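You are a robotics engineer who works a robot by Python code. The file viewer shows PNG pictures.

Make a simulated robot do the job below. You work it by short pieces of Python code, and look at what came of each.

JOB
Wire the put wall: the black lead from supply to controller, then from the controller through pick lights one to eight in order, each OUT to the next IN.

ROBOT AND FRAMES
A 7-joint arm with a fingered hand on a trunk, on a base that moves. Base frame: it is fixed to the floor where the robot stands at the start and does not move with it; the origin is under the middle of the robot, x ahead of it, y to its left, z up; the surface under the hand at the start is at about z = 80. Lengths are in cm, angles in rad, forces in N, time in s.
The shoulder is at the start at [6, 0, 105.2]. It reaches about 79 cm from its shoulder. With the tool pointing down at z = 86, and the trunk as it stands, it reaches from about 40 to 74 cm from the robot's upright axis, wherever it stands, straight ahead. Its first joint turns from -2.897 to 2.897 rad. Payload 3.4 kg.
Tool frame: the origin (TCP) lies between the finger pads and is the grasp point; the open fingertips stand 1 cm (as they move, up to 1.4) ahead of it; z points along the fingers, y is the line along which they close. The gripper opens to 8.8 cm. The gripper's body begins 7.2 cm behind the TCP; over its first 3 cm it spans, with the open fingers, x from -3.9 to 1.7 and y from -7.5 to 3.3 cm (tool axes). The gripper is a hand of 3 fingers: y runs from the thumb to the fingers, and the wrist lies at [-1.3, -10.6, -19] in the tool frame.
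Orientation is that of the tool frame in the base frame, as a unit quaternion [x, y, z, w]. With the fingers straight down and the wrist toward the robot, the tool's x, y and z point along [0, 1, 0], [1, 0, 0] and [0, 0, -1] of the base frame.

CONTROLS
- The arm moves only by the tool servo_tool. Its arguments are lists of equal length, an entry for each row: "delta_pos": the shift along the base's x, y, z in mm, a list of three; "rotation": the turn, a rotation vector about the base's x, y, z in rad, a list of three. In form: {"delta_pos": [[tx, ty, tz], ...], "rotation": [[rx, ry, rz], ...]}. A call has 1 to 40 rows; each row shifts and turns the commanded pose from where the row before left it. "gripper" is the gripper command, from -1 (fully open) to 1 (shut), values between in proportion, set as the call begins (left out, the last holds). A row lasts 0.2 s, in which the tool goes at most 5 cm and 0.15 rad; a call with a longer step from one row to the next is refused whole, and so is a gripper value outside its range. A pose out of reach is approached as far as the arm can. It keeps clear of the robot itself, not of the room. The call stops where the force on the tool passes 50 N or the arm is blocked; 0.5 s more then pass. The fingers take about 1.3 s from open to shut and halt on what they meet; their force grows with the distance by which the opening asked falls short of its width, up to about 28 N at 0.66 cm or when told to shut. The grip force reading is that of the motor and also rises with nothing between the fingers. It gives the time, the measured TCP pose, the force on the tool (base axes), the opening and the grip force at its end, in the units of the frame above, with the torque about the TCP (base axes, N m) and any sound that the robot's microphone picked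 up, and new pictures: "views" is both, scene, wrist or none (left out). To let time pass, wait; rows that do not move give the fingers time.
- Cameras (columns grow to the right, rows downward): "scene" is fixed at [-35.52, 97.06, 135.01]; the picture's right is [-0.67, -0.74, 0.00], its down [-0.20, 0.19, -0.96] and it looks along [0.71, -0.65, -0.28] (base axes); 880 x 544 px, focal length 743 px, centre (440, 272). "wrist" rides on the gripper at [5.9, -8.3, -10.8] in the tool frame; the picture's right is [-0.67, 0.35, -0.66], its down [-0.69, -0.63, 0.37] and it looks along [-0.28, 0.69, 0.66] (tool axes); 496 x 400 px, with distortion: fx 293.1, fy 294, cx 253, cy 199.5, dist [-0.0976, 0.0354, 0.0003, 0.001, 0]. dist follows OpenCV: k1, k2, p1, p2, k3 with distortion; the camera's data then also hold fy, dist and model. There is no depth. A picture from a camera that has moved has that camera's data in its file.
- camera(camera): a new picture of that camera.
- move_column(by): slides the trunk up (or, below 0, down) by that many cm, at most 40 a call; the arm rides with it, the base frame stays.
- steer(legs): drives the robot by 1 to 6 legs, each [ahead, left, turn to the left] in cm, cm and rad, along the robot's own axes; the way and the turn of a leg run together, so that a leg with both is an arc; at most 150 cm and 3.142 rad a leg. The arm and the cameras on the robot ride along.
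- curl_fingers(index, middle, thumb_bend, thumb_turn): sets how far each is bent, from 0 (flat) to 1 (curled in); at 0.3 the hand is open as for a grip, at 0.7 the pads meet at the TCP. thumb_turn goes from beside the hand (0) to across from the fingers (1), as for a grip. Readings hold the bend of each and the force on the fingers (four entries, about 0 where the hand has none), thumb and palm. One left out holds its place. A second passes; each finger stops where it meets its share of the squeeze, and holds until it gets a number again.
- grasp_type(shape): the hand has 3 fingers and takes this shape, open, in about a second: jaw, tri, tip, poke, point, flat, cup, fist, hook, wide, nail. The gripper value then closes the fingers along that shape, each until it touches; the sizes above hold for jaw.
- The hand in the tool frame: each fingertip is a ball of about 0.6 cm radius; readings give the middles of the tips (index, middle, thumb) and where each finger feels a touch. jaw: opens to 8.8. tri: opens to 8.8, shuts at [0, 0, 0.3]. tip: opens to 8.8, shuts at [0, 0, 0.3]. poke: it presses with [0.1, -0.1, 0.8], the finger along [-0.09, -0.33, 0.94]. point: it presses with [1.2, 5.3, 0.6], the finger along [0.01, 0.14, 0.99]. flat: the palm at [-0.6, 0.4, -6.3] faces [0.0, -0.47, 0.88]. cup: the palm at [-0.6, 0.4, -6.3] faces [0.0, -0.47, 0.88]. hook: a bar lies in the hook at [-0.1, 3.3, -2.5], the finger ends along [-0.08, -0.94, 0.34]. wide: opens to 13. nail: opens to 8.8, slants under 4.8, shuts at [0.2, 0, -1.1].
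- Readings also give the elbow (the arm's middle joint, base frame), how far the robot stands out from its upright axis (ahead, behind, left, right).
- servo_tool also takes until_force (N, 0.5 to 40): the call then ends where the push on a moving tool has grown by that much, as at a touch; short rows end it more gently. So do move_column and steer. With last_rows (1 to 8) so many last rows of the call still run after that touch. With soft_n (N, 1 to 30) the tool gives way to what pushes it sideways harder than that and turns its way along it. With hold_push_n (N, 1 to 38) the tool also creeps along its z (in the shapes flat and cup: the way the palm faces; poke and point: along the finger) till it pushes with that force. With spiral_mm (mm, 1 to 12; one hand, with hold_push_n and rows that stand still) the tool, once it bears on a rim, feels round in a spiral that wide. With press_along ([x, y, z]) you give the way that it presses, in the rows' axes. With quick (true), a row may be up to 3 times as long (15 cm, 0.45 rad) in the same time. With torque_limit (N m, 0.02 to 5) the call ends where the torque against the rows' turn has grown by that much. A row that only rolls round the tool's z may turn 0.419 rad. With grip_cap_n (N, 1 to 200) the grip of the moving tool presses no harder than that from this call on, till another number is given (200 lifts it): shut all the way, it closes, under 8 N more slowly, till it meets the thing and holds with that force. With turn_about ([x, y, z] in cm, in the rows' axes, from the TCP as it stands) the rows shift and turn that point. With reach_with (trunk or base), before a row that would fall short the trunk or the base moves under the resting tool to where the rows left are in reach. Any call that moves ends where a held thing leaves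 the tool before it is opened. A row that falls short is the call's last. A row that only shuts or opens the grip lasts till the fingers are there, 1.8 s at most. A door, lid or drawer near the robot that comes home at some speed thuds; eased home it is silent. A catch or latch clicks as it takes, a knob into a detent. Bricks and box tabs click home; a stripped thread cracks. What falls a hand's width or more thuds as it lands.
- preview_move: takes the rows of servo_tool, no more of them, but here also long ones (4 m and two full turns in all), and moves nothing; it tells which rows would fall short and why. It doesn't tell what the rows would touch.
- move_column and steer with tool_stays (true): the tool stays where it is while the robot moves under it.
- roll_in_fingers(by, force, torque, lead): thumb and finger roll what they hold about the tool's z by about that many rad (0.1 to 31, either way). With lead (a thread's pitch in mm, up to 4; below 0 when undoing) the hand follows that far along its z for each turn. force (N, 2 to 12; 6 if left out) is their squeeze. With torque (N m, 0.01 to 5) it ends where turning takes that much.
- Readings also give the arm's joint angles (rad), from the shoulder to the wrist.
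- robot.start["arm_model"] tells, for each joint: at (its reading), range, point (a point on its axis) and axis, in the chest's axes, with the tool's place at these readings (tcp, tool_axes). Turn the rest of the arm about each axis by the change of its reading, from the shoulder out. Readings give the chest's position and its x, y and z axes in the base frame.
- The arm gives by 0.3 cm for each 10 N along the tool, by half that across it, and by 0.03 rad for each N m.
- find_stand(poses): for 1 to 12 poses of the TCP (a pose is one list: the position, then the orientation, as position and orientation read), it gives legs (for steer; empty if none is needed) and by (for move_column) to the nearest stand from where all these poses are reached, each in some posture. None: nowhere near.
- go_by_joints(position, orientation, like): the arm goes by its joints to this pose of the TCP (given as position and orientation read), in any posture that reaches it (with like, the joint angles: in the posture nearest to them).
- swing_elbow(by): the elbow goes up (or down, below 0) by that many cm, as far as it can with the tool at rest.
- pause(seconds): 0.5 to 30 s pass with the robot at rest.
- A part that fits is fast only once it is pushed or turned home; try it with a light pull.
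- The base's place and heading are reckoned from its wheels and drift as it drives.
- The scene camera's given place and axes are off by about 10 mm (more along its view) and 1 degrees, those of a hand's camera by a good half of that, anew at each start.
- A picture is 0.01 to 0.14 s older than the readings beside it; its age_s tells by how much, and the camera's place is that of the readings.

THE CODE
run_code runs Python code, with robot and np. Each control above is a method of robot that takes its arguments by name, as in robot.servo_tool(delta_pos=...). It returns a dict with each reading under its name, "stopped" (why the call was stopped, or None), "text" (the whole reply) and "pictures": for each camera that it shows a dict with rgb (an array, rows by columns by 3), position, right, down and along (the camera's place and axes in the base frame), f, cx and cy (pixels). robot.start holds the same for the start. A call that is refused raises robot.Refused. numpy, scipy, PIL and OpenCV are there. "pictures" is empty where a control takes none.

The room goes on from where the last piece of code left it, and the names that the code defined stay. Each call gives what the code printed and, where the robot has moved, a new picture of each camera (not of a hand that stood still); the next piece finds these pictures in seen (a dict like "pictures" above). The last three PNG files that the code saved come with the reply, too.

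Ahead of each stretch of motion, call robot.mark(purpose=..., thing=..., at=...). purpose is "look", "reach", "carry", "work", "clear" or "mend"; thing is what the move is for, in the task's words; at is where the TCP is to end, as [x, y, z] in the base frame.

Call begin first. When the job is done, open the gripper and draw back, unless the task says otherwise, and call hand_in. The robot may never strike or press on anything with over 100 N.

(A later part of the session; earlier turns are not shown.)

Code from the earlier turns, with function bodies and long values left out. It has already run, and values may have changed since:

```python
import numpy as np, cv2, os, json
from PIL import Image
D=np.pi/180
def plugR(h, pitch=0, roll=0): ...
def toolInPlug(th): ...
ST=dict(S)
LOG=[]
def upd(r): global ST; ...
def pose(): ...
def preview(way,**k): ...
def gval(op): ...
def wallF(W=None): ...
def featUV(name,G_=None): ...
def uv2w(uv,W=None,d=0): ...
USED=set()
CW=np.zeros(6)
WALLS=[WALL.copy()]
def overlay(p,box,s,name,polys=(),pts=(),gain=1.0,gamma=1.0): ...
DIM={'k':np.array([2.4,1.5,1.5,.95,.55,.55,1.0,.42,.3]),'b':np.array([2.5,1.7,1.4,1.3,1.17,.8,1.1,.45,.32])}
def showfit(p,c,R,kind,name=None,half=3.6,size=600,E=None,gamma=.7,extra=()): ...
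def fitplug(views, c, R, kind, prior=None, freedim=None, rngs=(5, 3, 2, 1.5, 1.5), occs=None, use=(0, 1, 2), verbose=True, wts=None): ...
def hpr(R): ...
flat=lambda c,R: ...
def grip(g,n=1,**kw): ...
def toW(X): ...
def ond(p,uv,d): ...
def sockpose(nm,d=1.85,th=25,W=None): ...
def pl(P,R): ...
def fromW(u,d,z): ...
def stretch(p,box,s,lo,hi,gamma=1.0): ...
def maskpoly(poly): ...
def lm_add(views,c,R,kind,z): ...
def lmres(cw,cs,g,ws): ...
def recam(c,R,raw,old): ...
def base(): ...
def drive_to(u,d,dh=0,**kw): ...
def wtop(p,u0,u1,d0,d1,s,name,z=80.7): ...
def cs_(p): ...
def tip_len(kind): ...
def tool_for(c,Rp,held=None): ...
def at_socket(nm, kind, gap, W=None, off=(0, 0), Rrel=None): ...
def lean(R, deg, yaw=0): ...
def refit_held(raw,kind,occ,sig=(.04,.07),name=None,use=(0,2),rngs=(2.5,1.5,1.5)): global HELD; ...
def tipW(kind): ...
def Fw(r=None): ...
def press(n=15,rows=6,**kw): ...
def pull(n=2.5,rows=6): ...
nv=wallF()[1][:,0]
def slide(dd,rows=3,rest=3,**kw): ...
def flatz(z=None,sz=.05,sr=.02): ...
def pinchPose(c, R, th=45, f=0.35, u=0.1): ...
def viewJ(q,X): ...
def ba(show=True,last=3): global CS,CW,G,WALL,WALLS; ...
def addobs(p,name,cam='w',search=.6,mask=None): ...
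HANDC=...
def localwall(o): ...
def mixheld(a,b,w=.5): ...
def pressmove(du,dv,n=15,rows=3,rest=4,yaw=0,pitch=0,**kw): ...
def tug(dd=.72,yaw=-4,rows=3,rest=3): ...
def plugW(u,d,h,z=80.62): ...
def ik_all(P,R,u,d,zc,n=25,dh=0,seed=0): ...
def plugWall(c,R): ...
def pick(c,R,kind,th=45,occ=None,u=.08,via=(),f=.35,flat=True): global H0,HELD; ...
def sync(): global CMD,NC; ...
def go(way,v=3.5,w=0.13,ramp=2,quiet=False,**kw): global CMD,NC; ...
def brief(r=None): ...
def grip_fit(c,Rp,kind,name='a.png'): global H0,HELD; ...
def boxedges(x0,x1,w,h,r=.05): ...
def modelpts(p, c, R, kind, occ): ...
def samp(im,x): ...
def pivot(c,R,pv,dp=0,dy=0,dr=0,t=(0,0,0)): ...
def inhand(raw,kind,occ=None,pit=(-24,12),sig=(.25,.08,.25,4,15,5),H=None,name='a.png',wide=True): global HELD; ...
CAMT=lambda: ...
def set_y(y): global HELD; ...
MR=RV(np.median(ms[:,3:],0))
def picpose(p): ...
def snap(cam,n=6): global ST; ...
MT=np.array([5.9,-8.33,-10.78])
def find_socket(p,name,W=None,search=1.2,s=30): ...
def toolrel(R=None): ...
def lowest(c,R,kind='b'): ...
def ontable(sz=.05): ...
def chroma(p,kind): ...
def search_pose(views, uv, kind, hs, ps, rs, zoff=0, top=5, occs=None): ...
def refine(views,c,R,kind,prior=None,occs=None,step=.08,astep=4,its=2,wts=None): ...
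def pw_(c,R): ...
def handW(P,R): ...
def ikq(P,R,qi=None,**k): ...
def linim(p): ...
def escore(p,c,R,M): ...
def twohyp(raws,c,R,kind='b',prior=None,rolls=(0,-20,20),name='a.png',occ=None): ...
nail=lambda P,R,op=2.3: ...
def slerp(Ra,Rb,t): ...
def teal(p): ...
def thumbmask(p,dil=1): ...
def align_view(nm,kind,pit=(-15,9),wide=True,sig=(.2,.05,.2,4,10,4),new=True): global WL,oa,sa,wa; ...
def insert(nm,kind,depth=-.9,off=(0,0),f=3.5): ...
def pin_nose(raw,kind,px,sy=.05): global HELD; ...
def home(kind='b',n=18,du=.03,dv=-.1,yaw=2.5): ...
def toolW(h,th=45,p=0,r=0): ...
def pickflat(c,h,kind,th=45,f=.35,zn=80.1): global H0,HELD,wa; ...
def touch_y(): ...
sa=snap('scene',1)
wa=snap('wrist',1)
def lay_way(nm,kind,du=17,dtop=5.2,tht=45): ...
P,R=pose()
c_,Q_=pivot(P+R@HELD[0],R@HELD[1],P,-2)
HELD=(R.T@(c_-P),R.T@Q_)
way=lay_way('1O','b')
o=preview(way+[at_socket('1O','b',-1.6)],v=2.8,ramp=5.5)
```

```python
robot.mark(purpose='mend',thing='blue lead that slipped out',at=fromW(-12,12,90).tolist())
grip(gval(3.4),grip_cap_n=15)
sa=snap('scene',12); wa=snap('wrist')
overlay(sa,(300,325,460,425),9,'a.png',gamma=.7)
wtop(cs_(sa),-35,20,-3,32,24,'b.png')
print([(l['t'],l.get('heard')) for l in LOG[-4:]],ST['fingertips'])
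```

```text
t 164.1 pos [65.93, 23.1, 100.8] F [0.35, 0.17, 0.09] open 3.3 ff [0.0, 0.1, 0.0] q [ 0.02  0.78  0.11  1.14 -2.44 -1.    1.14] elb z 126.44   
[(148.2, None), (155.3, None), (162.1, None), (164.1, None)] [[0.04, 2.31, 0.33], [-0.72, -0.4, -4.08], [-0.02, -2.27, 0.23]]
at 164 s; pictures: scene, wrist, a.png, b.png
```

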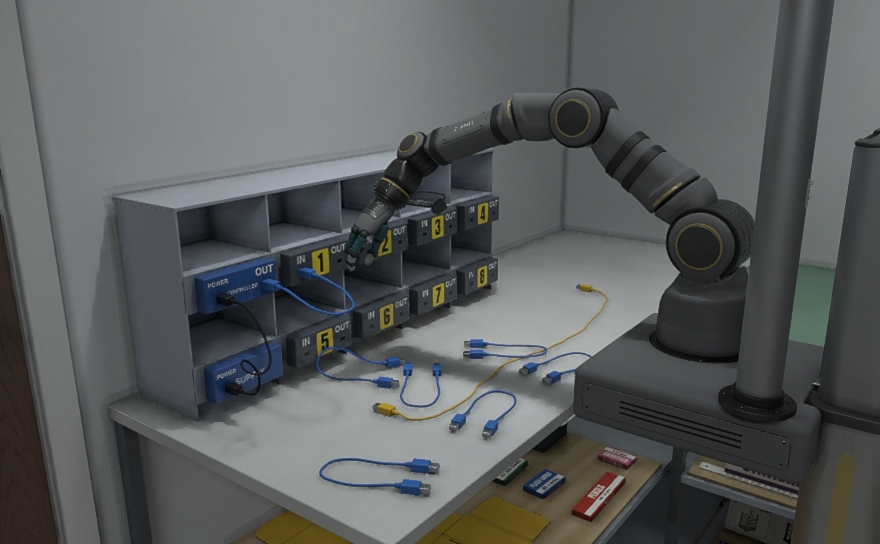

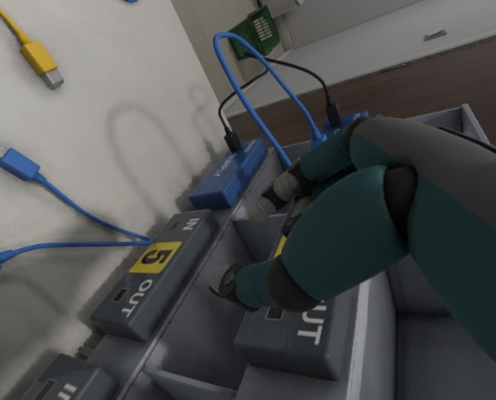

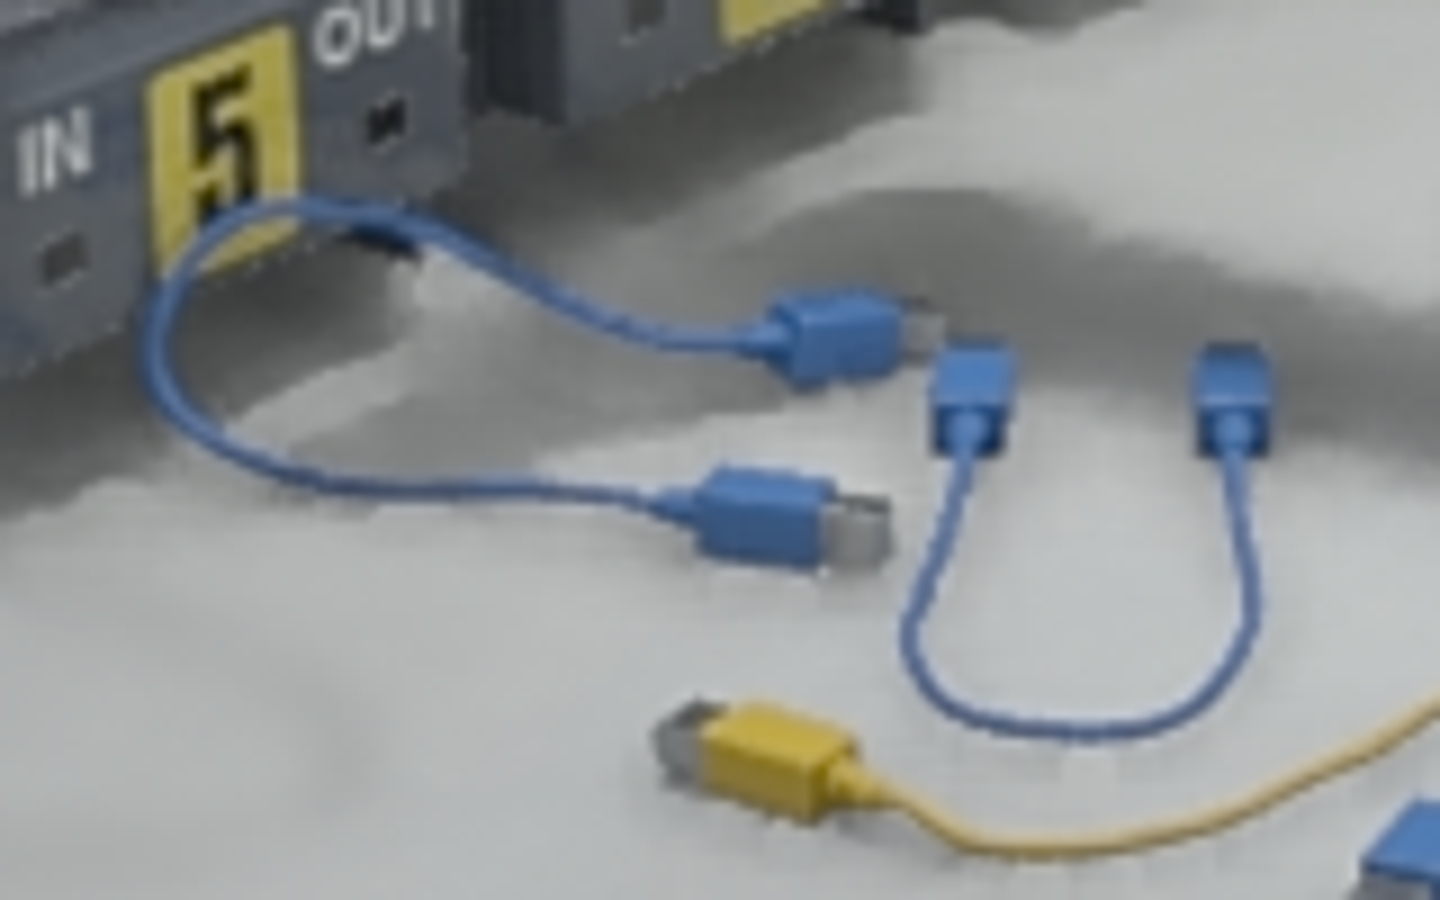

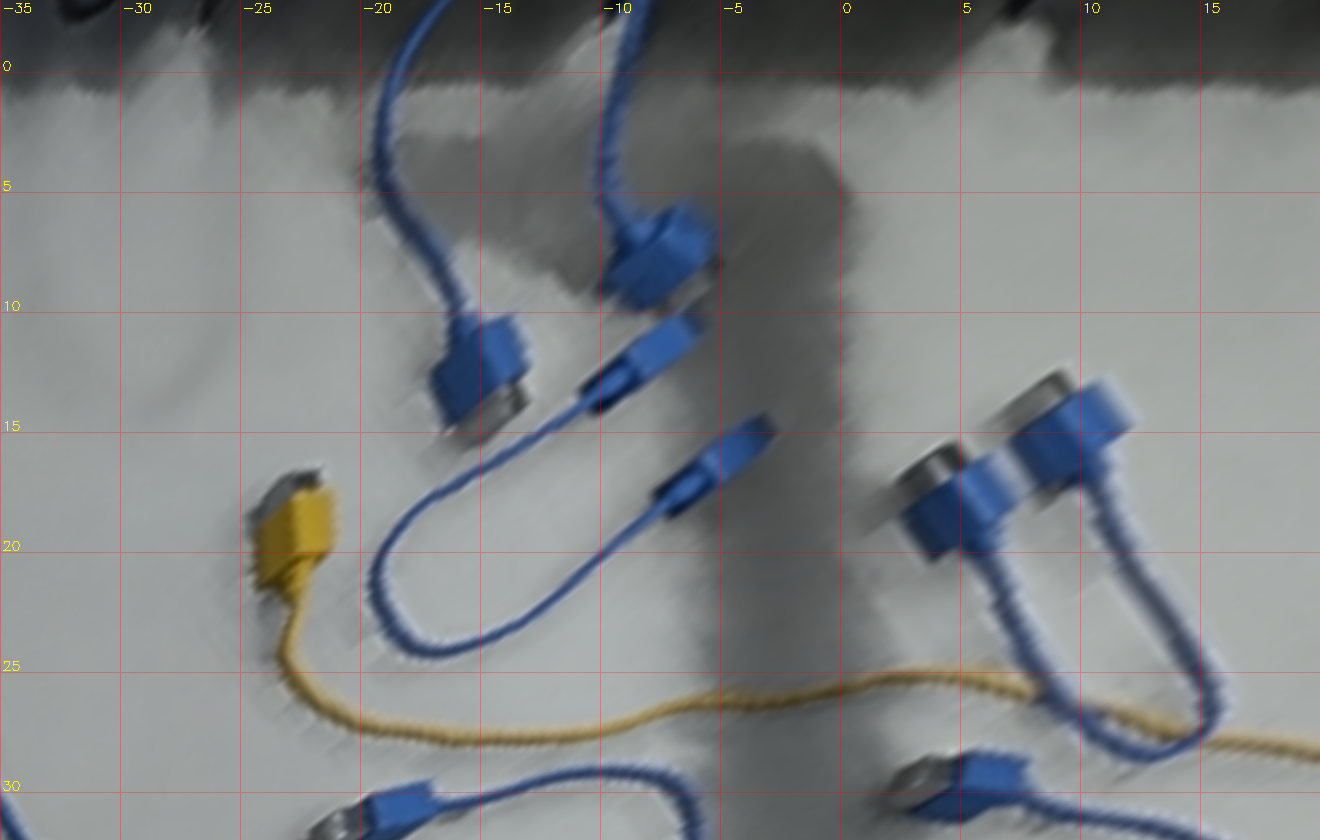

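```python
ps=cs_(sa); ims=[]
for (u,d,h) in((-8,7.6,-135),(-15.3,12.3,-160),(-8.2,12,-53)):
    for rr in(0,90):
        c0,R0=plugW(u,d,h,80.66+(.1 if rr else 0)); R0=R0@plugR(0,0,rr)
        c,R,_,E=fitplug([ps],c0,R0,'b',lambda c,R:np.r_[ontable(.05)(c,R),R[2,0]/.1],verbose=False,rngs=(3,2,1.5,1.5))
        s,c,R=refine([ps],c,R,'b',lambda c,R:np.r_[ontable(.05)(c,R),R[2,0]/.1],its=1); print(round(s,3),pw_(c,R)); ims.append(showfit(ps,c,R,'b',size=250,half=3))
Image.fromarray(np.concatenate(ims,1)).save('a.png')
cA,RA=plugW(-8,7.6,-108,80.66); Pg,Rg=pinchPose(cA,RA,43); handW(Pg,Rg)
P,R=pose()
way=[(fromW(-7,12,101),toolW(-10,35)),(fromW(-4,17,92),toolW(-55,45)),(fromW(-6,13,86.5),toolW(-100,43)),(Pg+[0,0,3]-nv*1.5,Rg)]
preview(way+[(Pg,Rg)]);
```

```text
0.752 uvd [-7.92  7.99] z 80.78 hpr [-131.33    5.13    1.13]
0.773 uvd [-8.34  8.47] z 81.02 hpr [-110.85   11.27   91.77]
0.931 uvd [-15.2   12.68] z 80.76 hpr [-159.53    2.11    5.71]
0.955 uvd [-15.36  12.83] z 80.82 hpr [-158.62    1.42   93.14]
0.892 uvd [-8.65 12.35] z 80.73 hpr [-59.33   4.42  -0.88]
0.863 uvd [-9.22 12.75] z 80.91 hpr [-60.19   6.56  87.75]
{'index': [-7.6, 5.3, 80.8], 'thumb': [-9.1, 9.7, 80.8], 'knuckle': [-11.5, 3.3, 85.4], 'palm': [-13.7, 7.9, 87.5], 'flange': [-18.3, 11.0, 91.7], 'wrist': [-23.2, 13.8, 95.8], 'cam': [-22.9, 12.8, 85.5], 'thumbbase': [-12.6, 11.0, 83.9]}
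20 rows; every row is in reach
fingertips at the last pose, as now bent (base frame): [[67.0, 18.1, 80.8], [64.7, 20.8, 84.5], [62.4, 18.7, 80.9]]
at 164 s; pictures: scene, wrist, a.png
```

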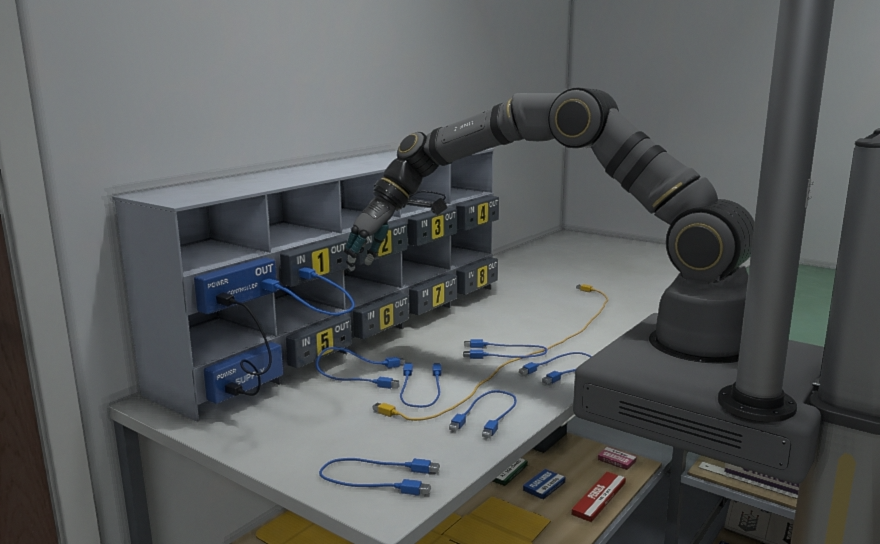

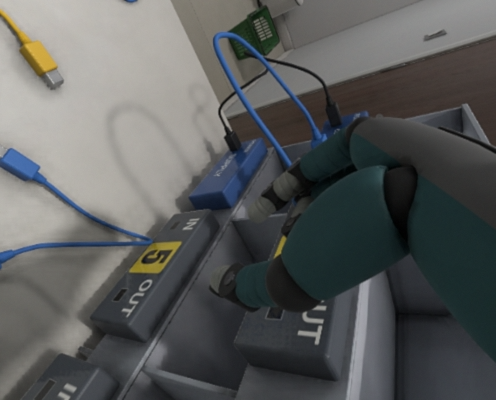

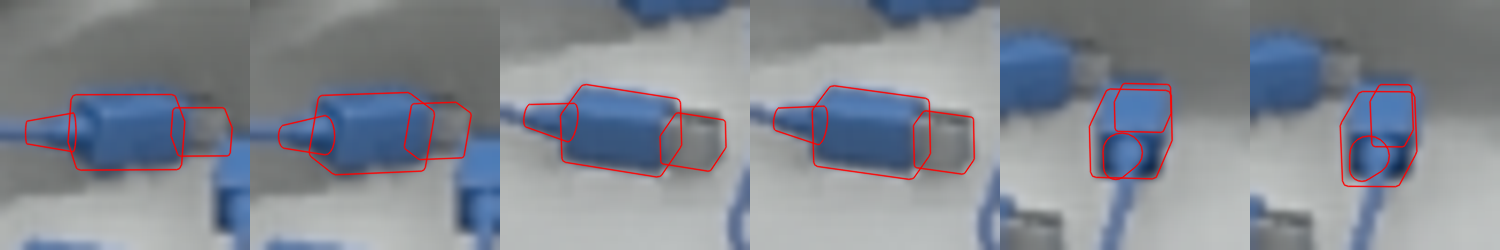

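```python
sync(); go(way,v=3)
wa=snap('wrist'); sa=snap('scene',8); addobs(wa,'wA2'); ba(last=1)
c0,R0=plugW(-8.1,8.2,-120,80.8)
outs=twohyp([wa,sa],c0,R0,prior=ontable(.1))
```

```text
t 168.4 pos [63.41, 18.41, 84.06] F [0.1, 0.3, 0.2] open 3.35 ff [0.0, 0.1, 0.1] q [-0.55  1.23 -0.13  1.03  2.18 -1.12 -2.02] elb z 115.68   
   err [ 0.19 -0.01  0.07] [-0.07 -0.2  -0.12]
wA2 3O 4I 4O 5O 4tl 4tr 4bl 4br
CW [0.   0.74 0.36] [-0.21  0.43 -0.21] WALL [ 73.6   11.66 100.27] 10.94
  wA2 8 mean [0.2  0.02] chi 0.63
0 [np.float64(0.689), np.float64(0.687), np.float64(0.682)] uvd [-7.77  8.15] z 80.86 hpr [-112.78    8.62   11.92] low 79.90
90 [np.float64(0.81), np.float64(0.81), np.float64(0.809)] uvd [-8.04  8.23] z 80.98 hpr [-110.19   10.83   89.73] low 79.96
at 168 s; pictures: scene, wrist, a.png
```

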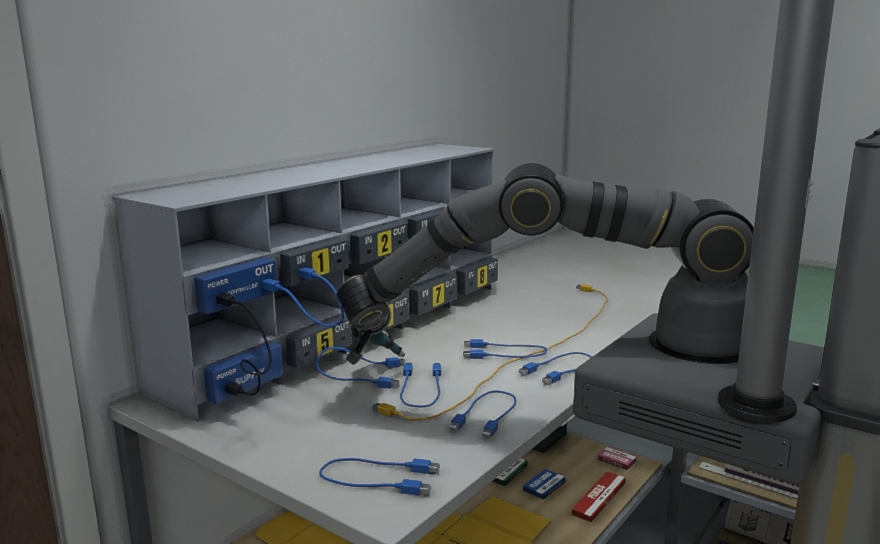

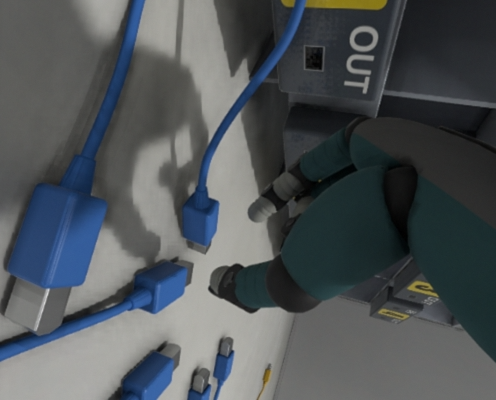

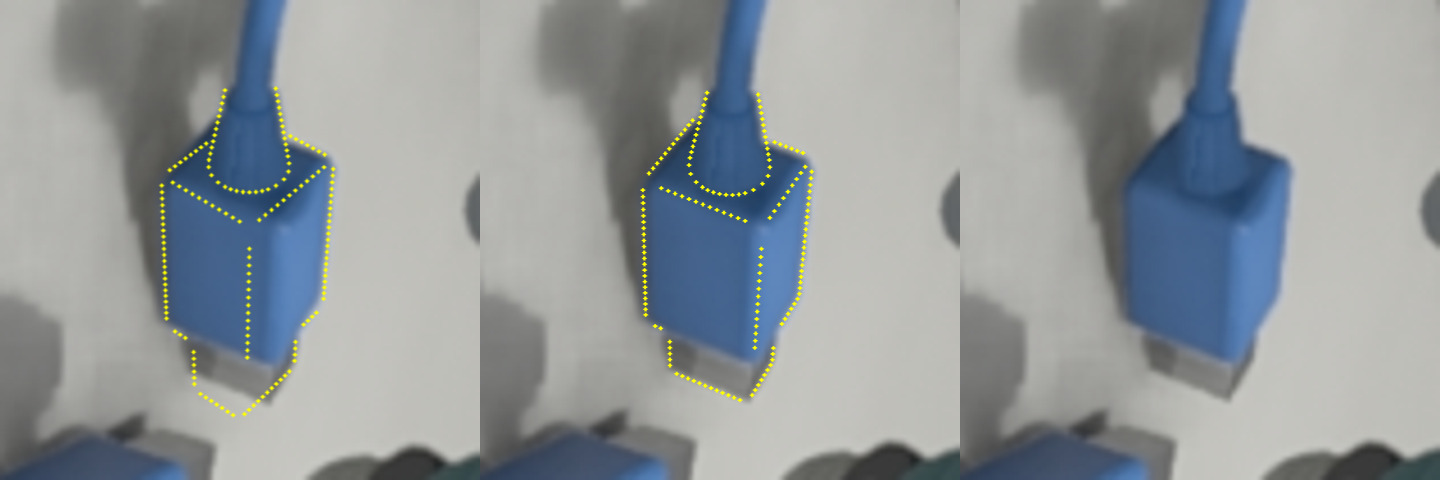

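```python
DIM['s']=DIM['b'][[0,2,1,3,5,4,6,7,8]]
SROLL=-90
def at_socket(nm,kind,gap,W=None,off=(0,0),Rrel=None):
    O,R=wallF(W); Rp=R@plugR(0,0,SROLL) if kind=='s' else R
    if Rrel is not None: Rp=Rp@Rrel
    tip=uv2w(featUV(nm)+off,W,gap); return tool_for(tip-Rp[:,0]*tip_len(kind),Rp)
s,c2,R2=outs[1]; Rp2=R2@plugR(0,0,-90); print(pw_(c2,Rp2))
Pg,Rg=pinchPose(c2,Rp2,54,f=.35,u=0); handW(Pg,Rg); print(nail(Pg,Rg,2.1))
HELD=(Rg.T@(c2-Pg),Rg.T@Rp2); Pf,Rf=at_socket('1O','s',2.4); handW(*at_socket('1O','s',-1.3))
way=[(Pg+[0,0,5]-nv*4,Rg),(fromW(-4,17,98),slerp(Rg,Rf,.3)),(fromW(-2,16,118),Rf),(fromW(4.5,5.5,117.5),Rf),(fromW(4.5,5.5,111),Rf),(fromW(-2,6.5,105),Rf),(Pf,Rf)]
o=preview([(Pg,Rg)]+way+[at_socket('1O','s',-1.6)])
if 'every row' in o['text']:
    o=go([(Pg,Rg)],v=1.0,ramp=1,until_force=2.5,gripper=gval(3.0))
    if not o['stopped']:
        grip(1,grip_cap_n=15)
        wa=snap('wrist'); P,R=pose(); HELD=(R.T@(c2+Rp2[:,1]*((P-c2)@Rp2[:,1]+touch_y())-P),R.T@Rp2); print(HELD[0])
        c,Q=inhand(wa,'s',occ=thumbmask(wa,3),pit=(-6,6),wide=False,sig=(.15,.04,.15,3,4,3))
        print(hpr(toolInPlug(45)@HELD[1]))
```

```text
uvd [-8.04  8.23] z 80.98 hpr [-110.19   10.83   -0.27]
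{'index': [-7.6, 5.9, 81.0], 'thumb': [-9.2, 10.3, 81.1], 'knuckle': [-11.4, 3.8, 85.6], 'palm': [-13.7, 8.2, 87.8], 'flange': [-18.5, 11.2, 92.0], 'wrist': [-23.5, 13.8, 96.1], 'cam': [-23.2, 12.9, 85.8], 'thumbbase': [-12.7, 11.4, 84.2]}
80.31778356131144
{'index': [-12.5, 1.5, 98.0], 'thumb': [-12.5, 1.5, 102.6], 'knuckle': [-16.2, 6.6, 97.3], 'palm': [-18.2, 7.6, 102.3], 'flange': [-21.6, 11.8, 106.7], 'wrist': [-24.9, 16.4, 110.9], 'cam': [-14.8, 14.4, 109.9], 'thumbbase': [-15.0, 5.0, 104.9]}
36 rows; would fall short: row 14, 15, 16, 17, 18, 19, 20, 21, 22, 23, 24, 25, 26, 35, 36 (row 14: joint 7 at its end (1 is at the shoulder); short by 1.3 cm and 0.122 rad; another posture of the arm reaches the last pose; with reach_with the robot looks for a place from which the rows are in reach)
fingertips at the last pose, as now bent (base frame): [[70.0, 23.6, 98.0], [66.5, 26.0, 100.6], [69.9, 23.6, 102.6]]
at 168 s; pictures: scene, wrist
```

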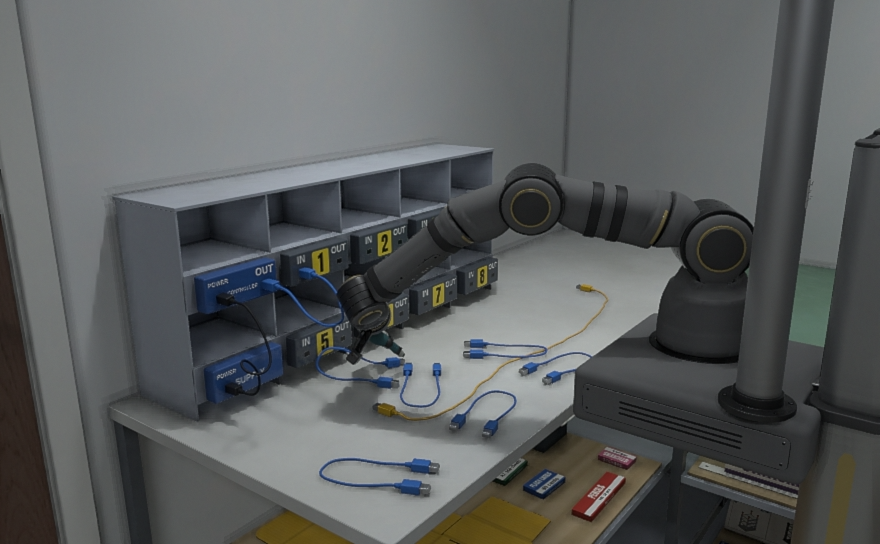

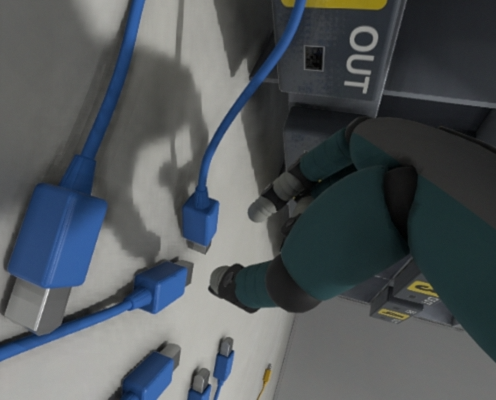

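```python
def tW(h,th,p=0,r=0): return toolW(h,th,p,r)
for nm,(P_,R_) in {'sock':at_socket('1O','s',-1.3),'top':(fromW(4.5,5.5,117.5),Rf)}.items():
    o=ik_all(P_,R_,*toW(np.r_[base()[:2],0])[:2],110.2,n=14); print(nm,[(round(a,2),round(b),c) for a,b,c in o[:1]+o[-1:]])
way=[(Pg+[0,0,4]-nv*4,Rg),(fromW(-4,17,92),tW(-55,48)),(fromW(-3,17,102),tW(-5,48)),(fromW(-1,15,118),tW(0,54,0,-60)),(fromW(4.5,5.5,117.5),Rf),(fromW(4.5,5.5,111),Rf),(fromW(-2,6.5,105),Rf),(Pf,Rf)]
o=preview([(Pg,Rg)]+way+[at_socket('1O','s',-1.6)],v=4.5,w=.15)
```

```text
sock [(np.float64(1.0), 123, array([-0.44,  0.93,  0.14,  1.15, -1.22,  1.  , -1.33])), (np.float64(0.09), 121, array([ 2.25, -1.04,  2.48,  1.15,  2.7 , -0.76,  1.52]))]
top [(np.float64(1.01), 134, array([-0.01,  0.32,  0.23,  1.55, -1.04,  0.85, -1.75])), (np.float64(0.17), 133, array([ 2.24, -0.45,  2.23,  1.55,  2.69, -0.65,  1.08]))]
34 rows; every row is in reach
fingertips at the last pose, as now bent (base frame): [[70.0, 23.6, 98.0], [66.5, 26.1, 100.6], [70.0, 23.7, 102.6]]
at 168 s; pictures: scene, wrist
```

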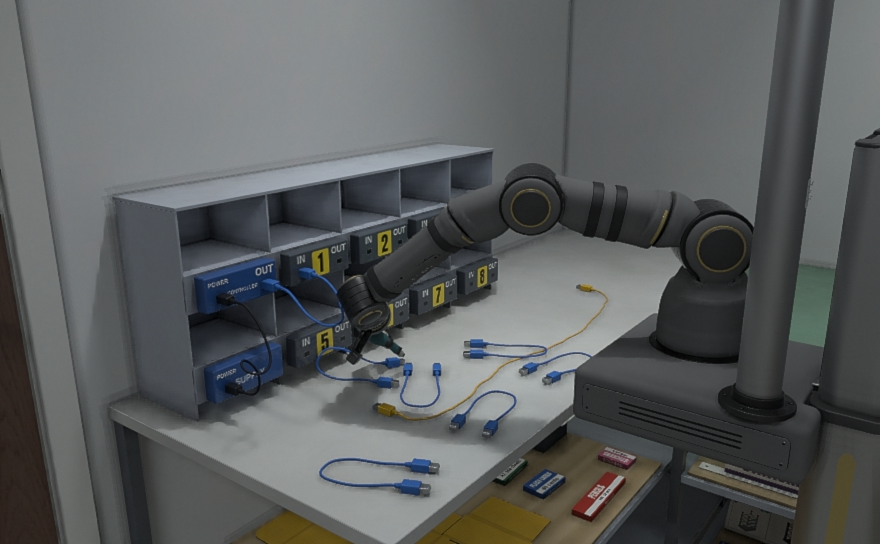

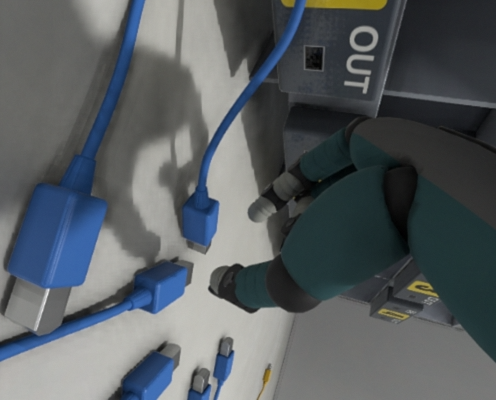

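```python
o=go([(Pg,Rg)],v=1.0,ramp=1,until_force=2.5,gripper=gval(3.0))
if not o['stopped']:
    grip(1,grip_cap_n=15)
    wa=snap('wrist'); P,R=pose(); HELD=(R.T@(c2+Rp2[:,1]*((P-c2)@Rp2[:,1]+touch_y())-P),R.T@Rp2); print(HELD[0])
    c,Q=inhand(wa,'s',occ=thumbmask(wa,3),pit=(-6,6),wide=False,sig=(.15,.04,.15,3,4,3))
    print(hpr(toolInPlug(45)@HELD[1]))
```

```text
t 170.3 pos [64.02, 18.36, 81.3] F [0.3, -0.8, 1.1] open 2.7 ff [0.0, 0.0, 0.0] q [-0.52  1.37 -0.1   0.85  2.19 -1.17 -2.05] elb z 112.14   
   err [-0.07 -0.19  0.02] [ 0.3  -0.27  0.2 ]
t 171.9 pos [64.02, 18.34, 81.3] F [0.07, -0.03, 0.22] open 0.63 ff [14.4, 0.0, 14.5] q [-0.52  1.37 -0.1   0.85  2.19 -1.17 -2.05] elb z 112.14   [[0.03, 0.46, 0.41], None, [-0.04, -0.85, 0.22]]
[-0.29 -0.2   0.47]
inhand 0.80 [-0.01  0.02 -0.01  0.06 -1.83 -3.8 ] alt pitch [-1.83 -1.84 -1.94] | rel wall hpr [-110.11    9.     -4.05] tip uvd [ -5.88 -19.67   9.32] pinch in plug [-0.3  -0.02 -0.12]
[-0.16  6.89 -3.99]
at 172 s; pictures: scene, wrist, a.png
```

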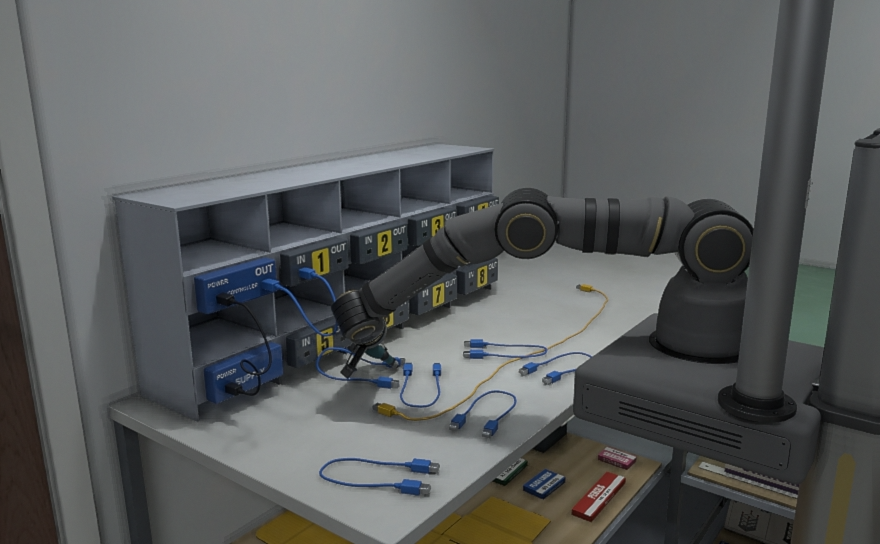

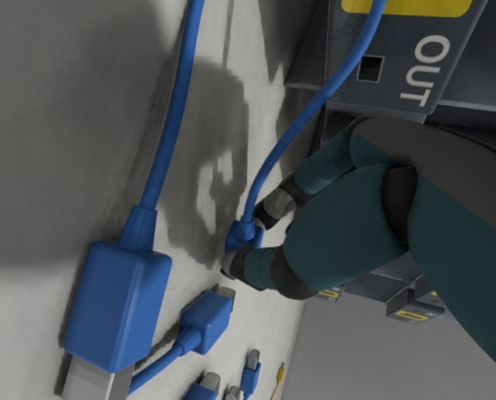

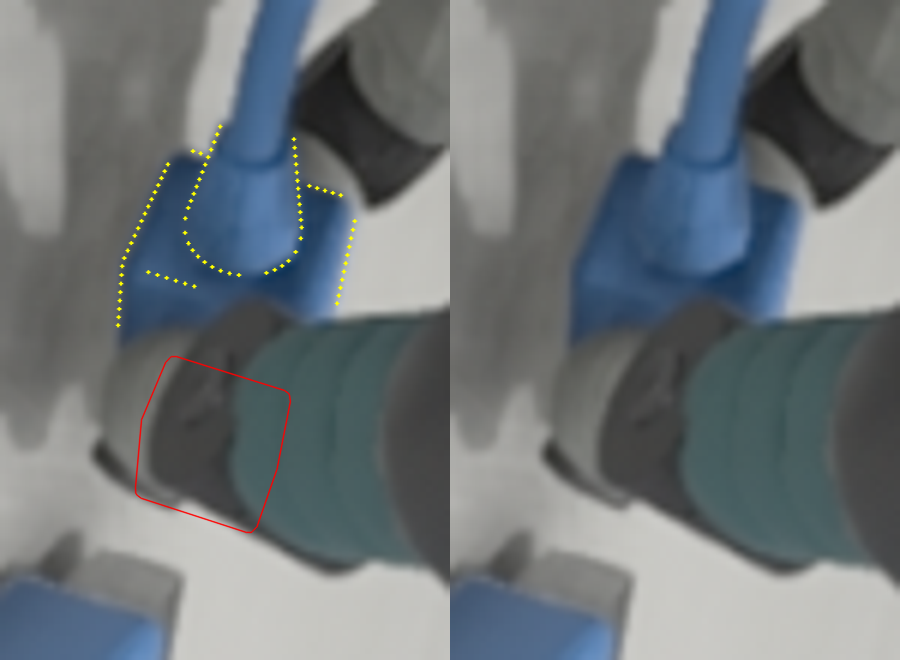

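```python
P,R=pose(); Pf,Rf=at_socket('1O','s',2.4)
robot.mark(purpose='carry',thing='blue lead, first plug to light 1 OUT',at=Pf.tolist())
way=[(P+[0,0,4]-nv*3.5,R),(fromW(-4,16,92),tW(-55,48)),(fromW(-7,13,102),tW(-5,48)),(fromW(-10,10,118),tW(0,54,0,-60)),(fromW(4.5,4.5,118),Rf),(fromW(4.5,4.8,111),Rf),(fromW(-2,6,105),Rf),(Pf,Rf)]
o=preview(way,v=3.3,w=.145,ramp=4.5)
if 'every row' in o['text']:
    go(way,v=3.3,w=.145,ramp=4.5); set_y(touch_y())
    c,Q=align_view('1O','s',pit=(-18,9))
    overlay(sa,(290,230,490,420),4.5,'c.png',gamma=.7)
```

```text
40 rows; every row is in reach
fingertips at the last pose, as now bent (base frame): [[66.3, 22.6, 99.5], [62.3, 25.5, 100.8], [66.2, 22.8, 101.6]]
t 180.8 pos [65.83, 22.85, 100.08] F [0.3, -0.8, -0.3] open 0.65 ff [14.7, 0.1, 14.3] q [-1.29  1.39 -1.41  1.37 -2.42 -0.77  0.95] elb z 114.45   [[0.14, 0.42, 0.44], None, [0.19, -0.87, 0.16]]
   err [-0.09 -0.14 -0.02] [ 0.08 -0.21 -0.06]
w1O 1O 2I 6I 6O 7I 1tl 1tr 2tl 2tr 2bl 2br 6tl 6tr 6bl 6br 7tl 7tr 7bl 7br
CW [-0.    0.73  0.37] [-0.19  0.42 -0.21] WALL [ 73.59  11.71 100.27] 11.0
  w1O 19 mean [-0.59 -0.44] chi 0.78
local shift u,v,d [-0.06  0.03  0.01]
inhand 0.65 [-0.13  0.03 -0.11 -4.87 -6.    1.37] alt pitch [-5.91 -5.65 -4.37] | rel wall hpr [  6.1   -5.1  -89.15] tip uvd [-12.71   0.25   2.74] pinch in plug [-0.07 -0.01 -0.04]
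at 181 s; pictures: scene, wrist, a.png, c.png
```

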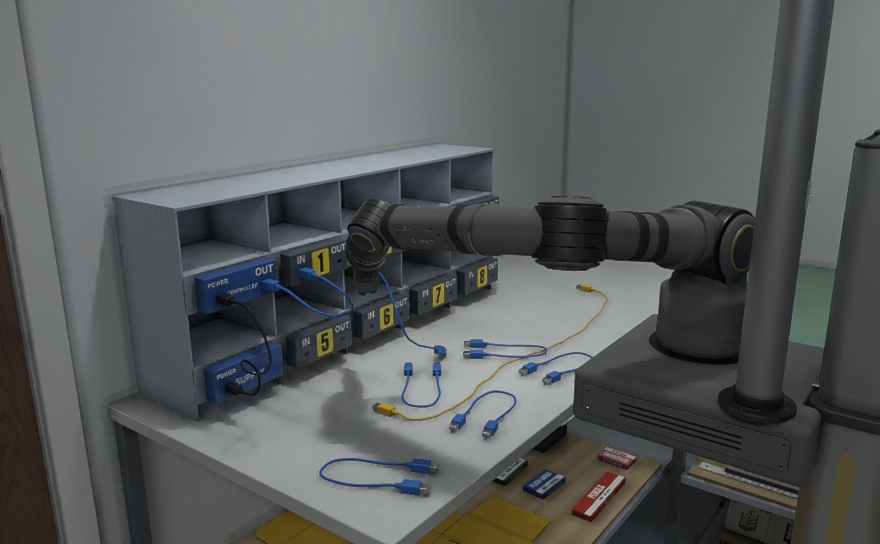

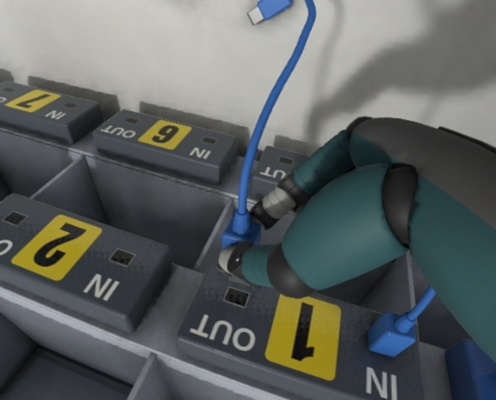

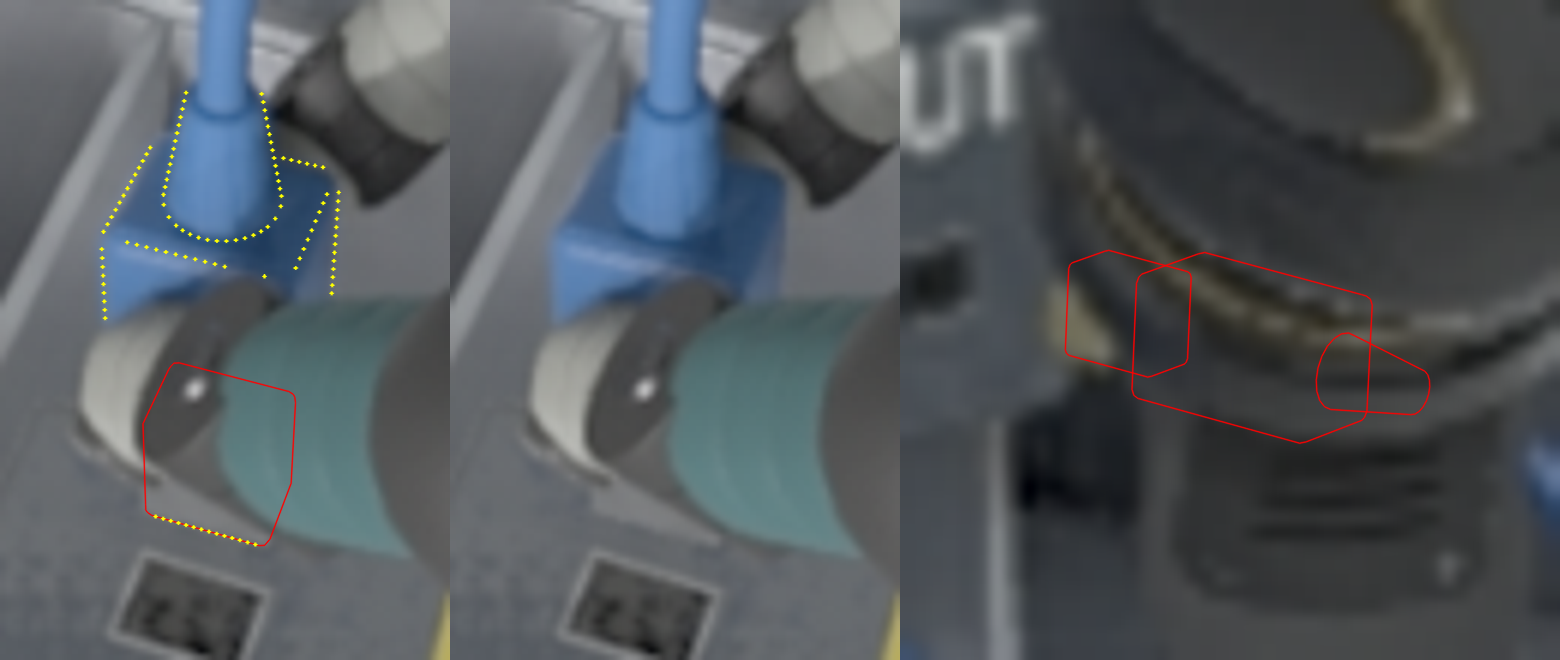

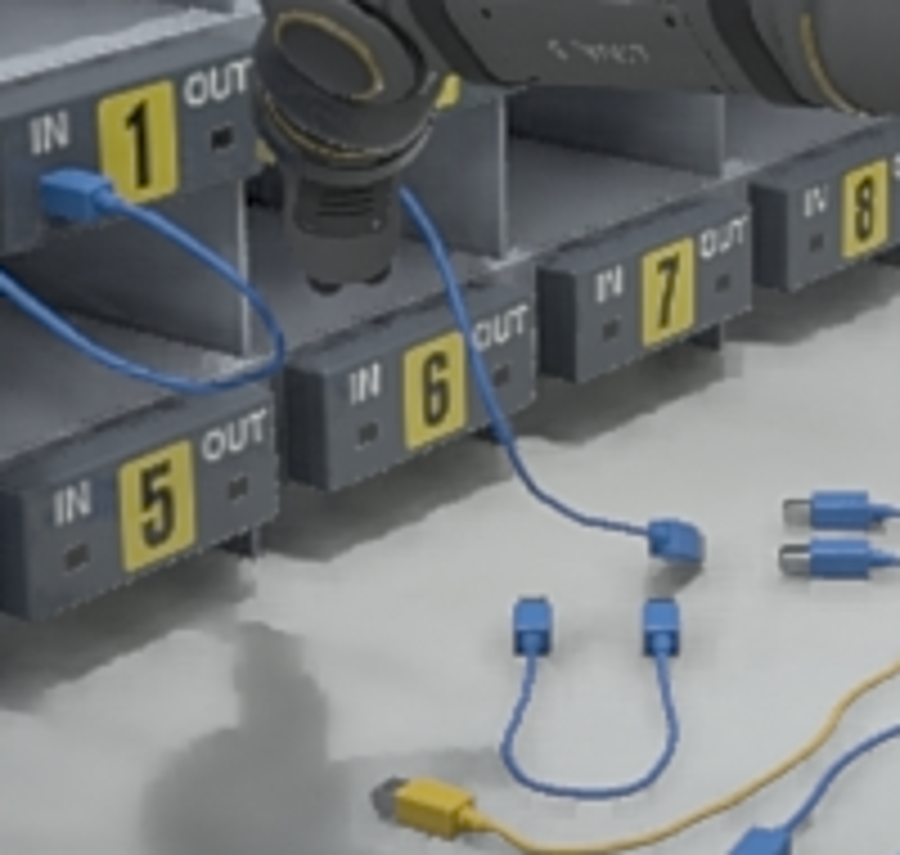

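```python
insert('1O','s')
wb=snap('wrist'); set_y(touch_y()); c,Q=inhand(wb,'s',occ=thumbmask(wb,3),pit=(-6,6),wide=False,sig=(.15,.04,.15,3,6,3))
```

```text
t 183.8 pos [68.97, 23.63, 100.06] F [2.1, -0.5, 0.6] open 0.63 ff [14.0, 0.1, 14.6] q [-1.01  1.45 -1.44  0.91 -2.47 -1.08  1.08] elb z 112.88 STOP stopped in row 9: the force on the tool changed by as much as was aske  [[0.05, 0.56, 0.23], None, [0.12, -0.93, 0.27]]
   err [-0.36 -0.23 -0.05] [-0.13 -0.01 -0.12]
tip [-12.4   -0.02  -0.5 ] F [ 0.89  0.6  -1.97]
inhand 0.67 [ 0.08 -0.   -0.02  2.99  0.79  0.7 ] alt pitch [1.09 1.1  1.17] | rel wall hpr [ -0.81   3.01 -89.43] tip uvd [-12.55  -0.11  -0.67] pinch in plug [-0.21 -0.   -0.01]
at 184 s; pictures: scene, wrist, a.png
```

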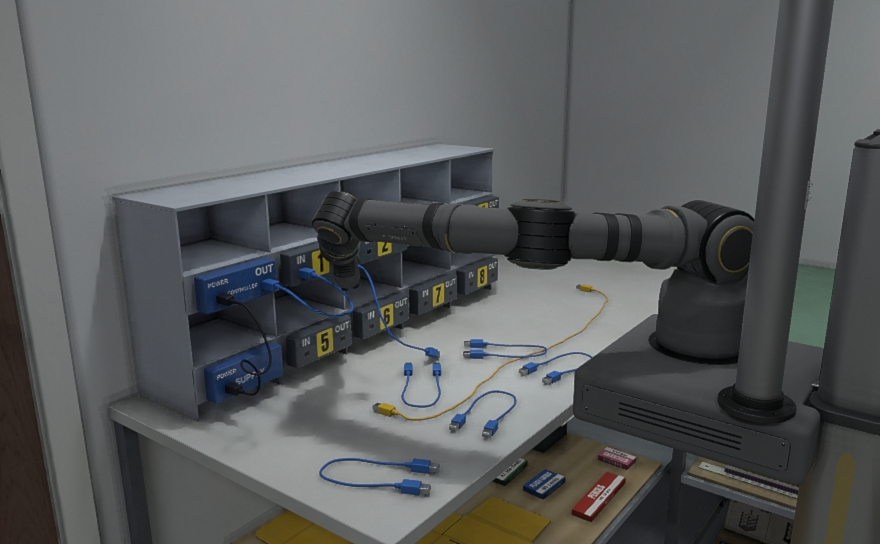

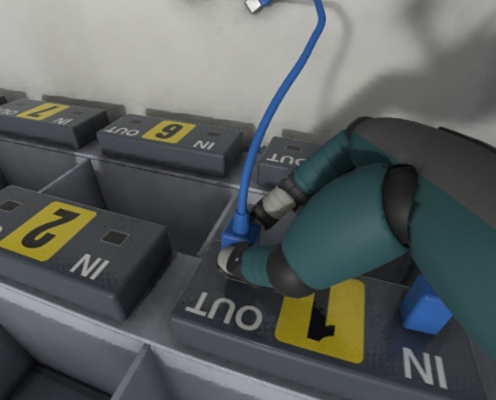

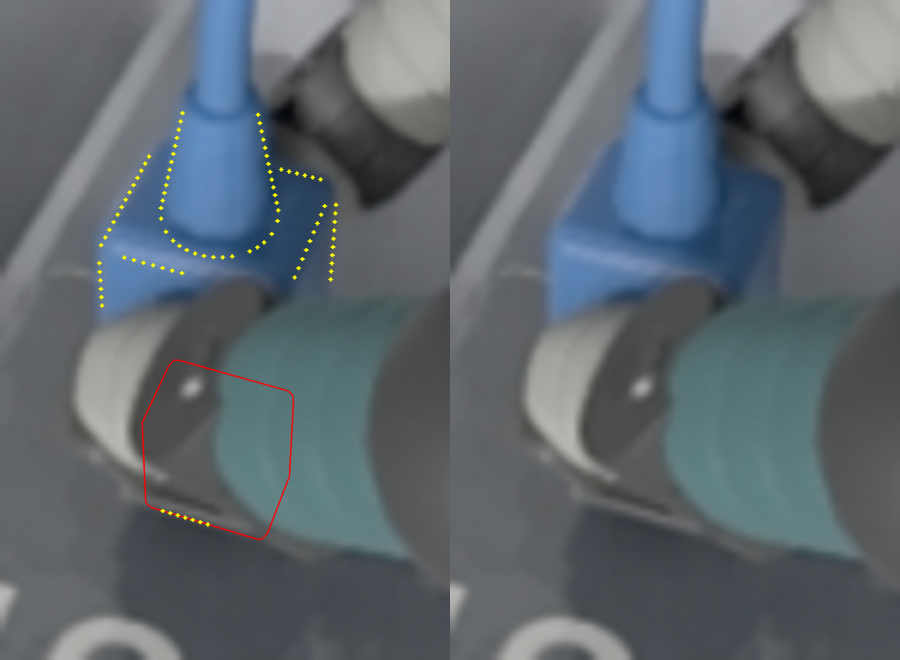

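```python
o=pressmove(.05,0,18,rows=4,rest=7,pitch=1.5,grip_cap_n=24); print('tip',tipW('s'),'F',Fw())
if 'heard' in o:
    Rw=wallF()[1]
    o=upd(robot.servo_tool(delta_pos=[(-nv*11/3).tolist()]*3+[[0,0,0]]*3,rotation=[(-Rw[:,1]*.5*D).tolist()]*3+[[0,0,0]]*3)); brief(o); print(Fw()); USED.add('1O')
    sb=snap('scene',12); overlay(sb,(405,330,455,375),12,'a.png',gamma=.7)
else:
    wb=snap('wrist'); set_y(touch_y()); c,Q=inhand(wb,'s',occ=thumbmask(wb,3),pit=(-9,9),wide=True,sig=(.2,.05,.15,4,6,3))
```

```text
t 186.9 pos [69.81, 23.97, 100.24] F [-11.64, -2.98, 0.03] open 0.51 ff [26.3, 0.1, 26.1] q [-0.91  1.46 -1.43  0.73 -2.47 -1.16  1.1 ] elb z 112.49  HEARD snap [[0.07, 0.64, 0.39], None, [0.22, -0.71, 0.19]]
tip [-12.5   -0.11  -1.51] F [ 0.71  0.03 11.99]
t 188.2 pos [69.63, 23.72, 100.18] F [4.08, 0.42, 1.46] open 0.38 ff [22.5, 0.1, 23.9] q [-0.98  1.45 -1.44  0.86 -2.47 -1.09  1.09] elb z 112.85   [[0.11, 0.46, 0.47], None, [-0.08, -0.85, 0.2]]
[ 0.37  1.46 -4.09]
at 188 s; pictures: scene, wrist, a.png
```

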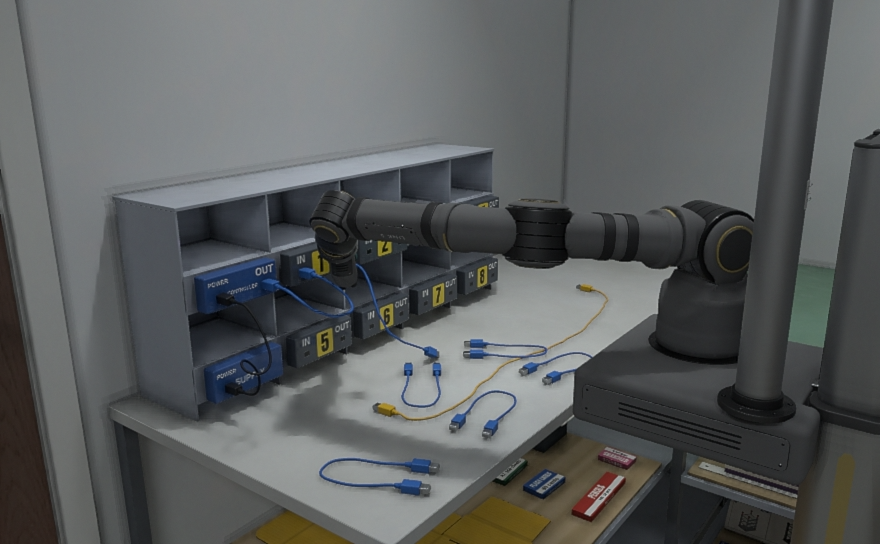

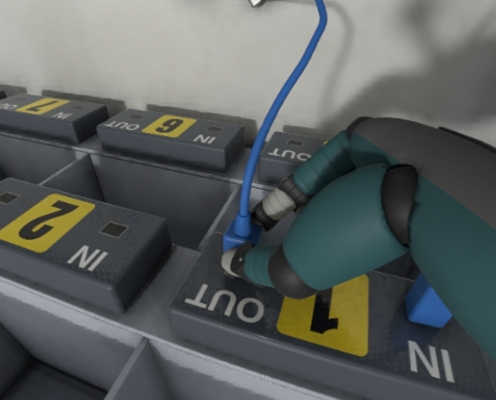

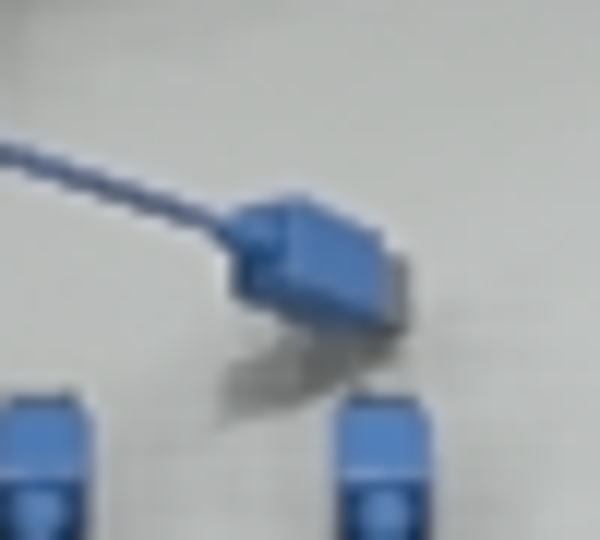

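```python
def scene_guess(sb,uv,kind='b',hs=range(-115,-50,12),pts=range(15,56,10),rs=range(0,90,15)):
    ps=cs_(sb); cand=search_pose([ps],uv,kind,hs,pts,rs,top=6)
    out=[refine([ps],c,R,kind,ontable(.1)) for s,c,R in cand]; out.sort(key=lambda a:-a[0])
    for s,c,R in out[:4]: print(round(s,2),pw_(c,R))
    Image.fromarray(np.concatenate([showfit(ps,c,R,kind,size=300,half=2.8) for s,c,R in out[:4]],1)).save('a.png'); return out
out=scene_guess(sb,(431,352.5),rs=range(-45,91,15))
overlay(wa,(235,0,325,50),9,'b.png',gamma=.8)
```

```text
0.9 uvd [-1.77 12.35] z 81.93 hpr [-92.74  37.82  89.49]
0.89 uvd [-1.66 12.3 ] z 81.93 hpr [-93.68  35.16  70.08]
0.88 uvd [-1.8  12.39] z 81.99 hpr [-93.27  36.28  71.53]
0.87 uvd [-1.74 12.29] z 81.92 hpr [-90.78  37.62 -15.99]
at 188 s; pictures: a.png, b.png
```

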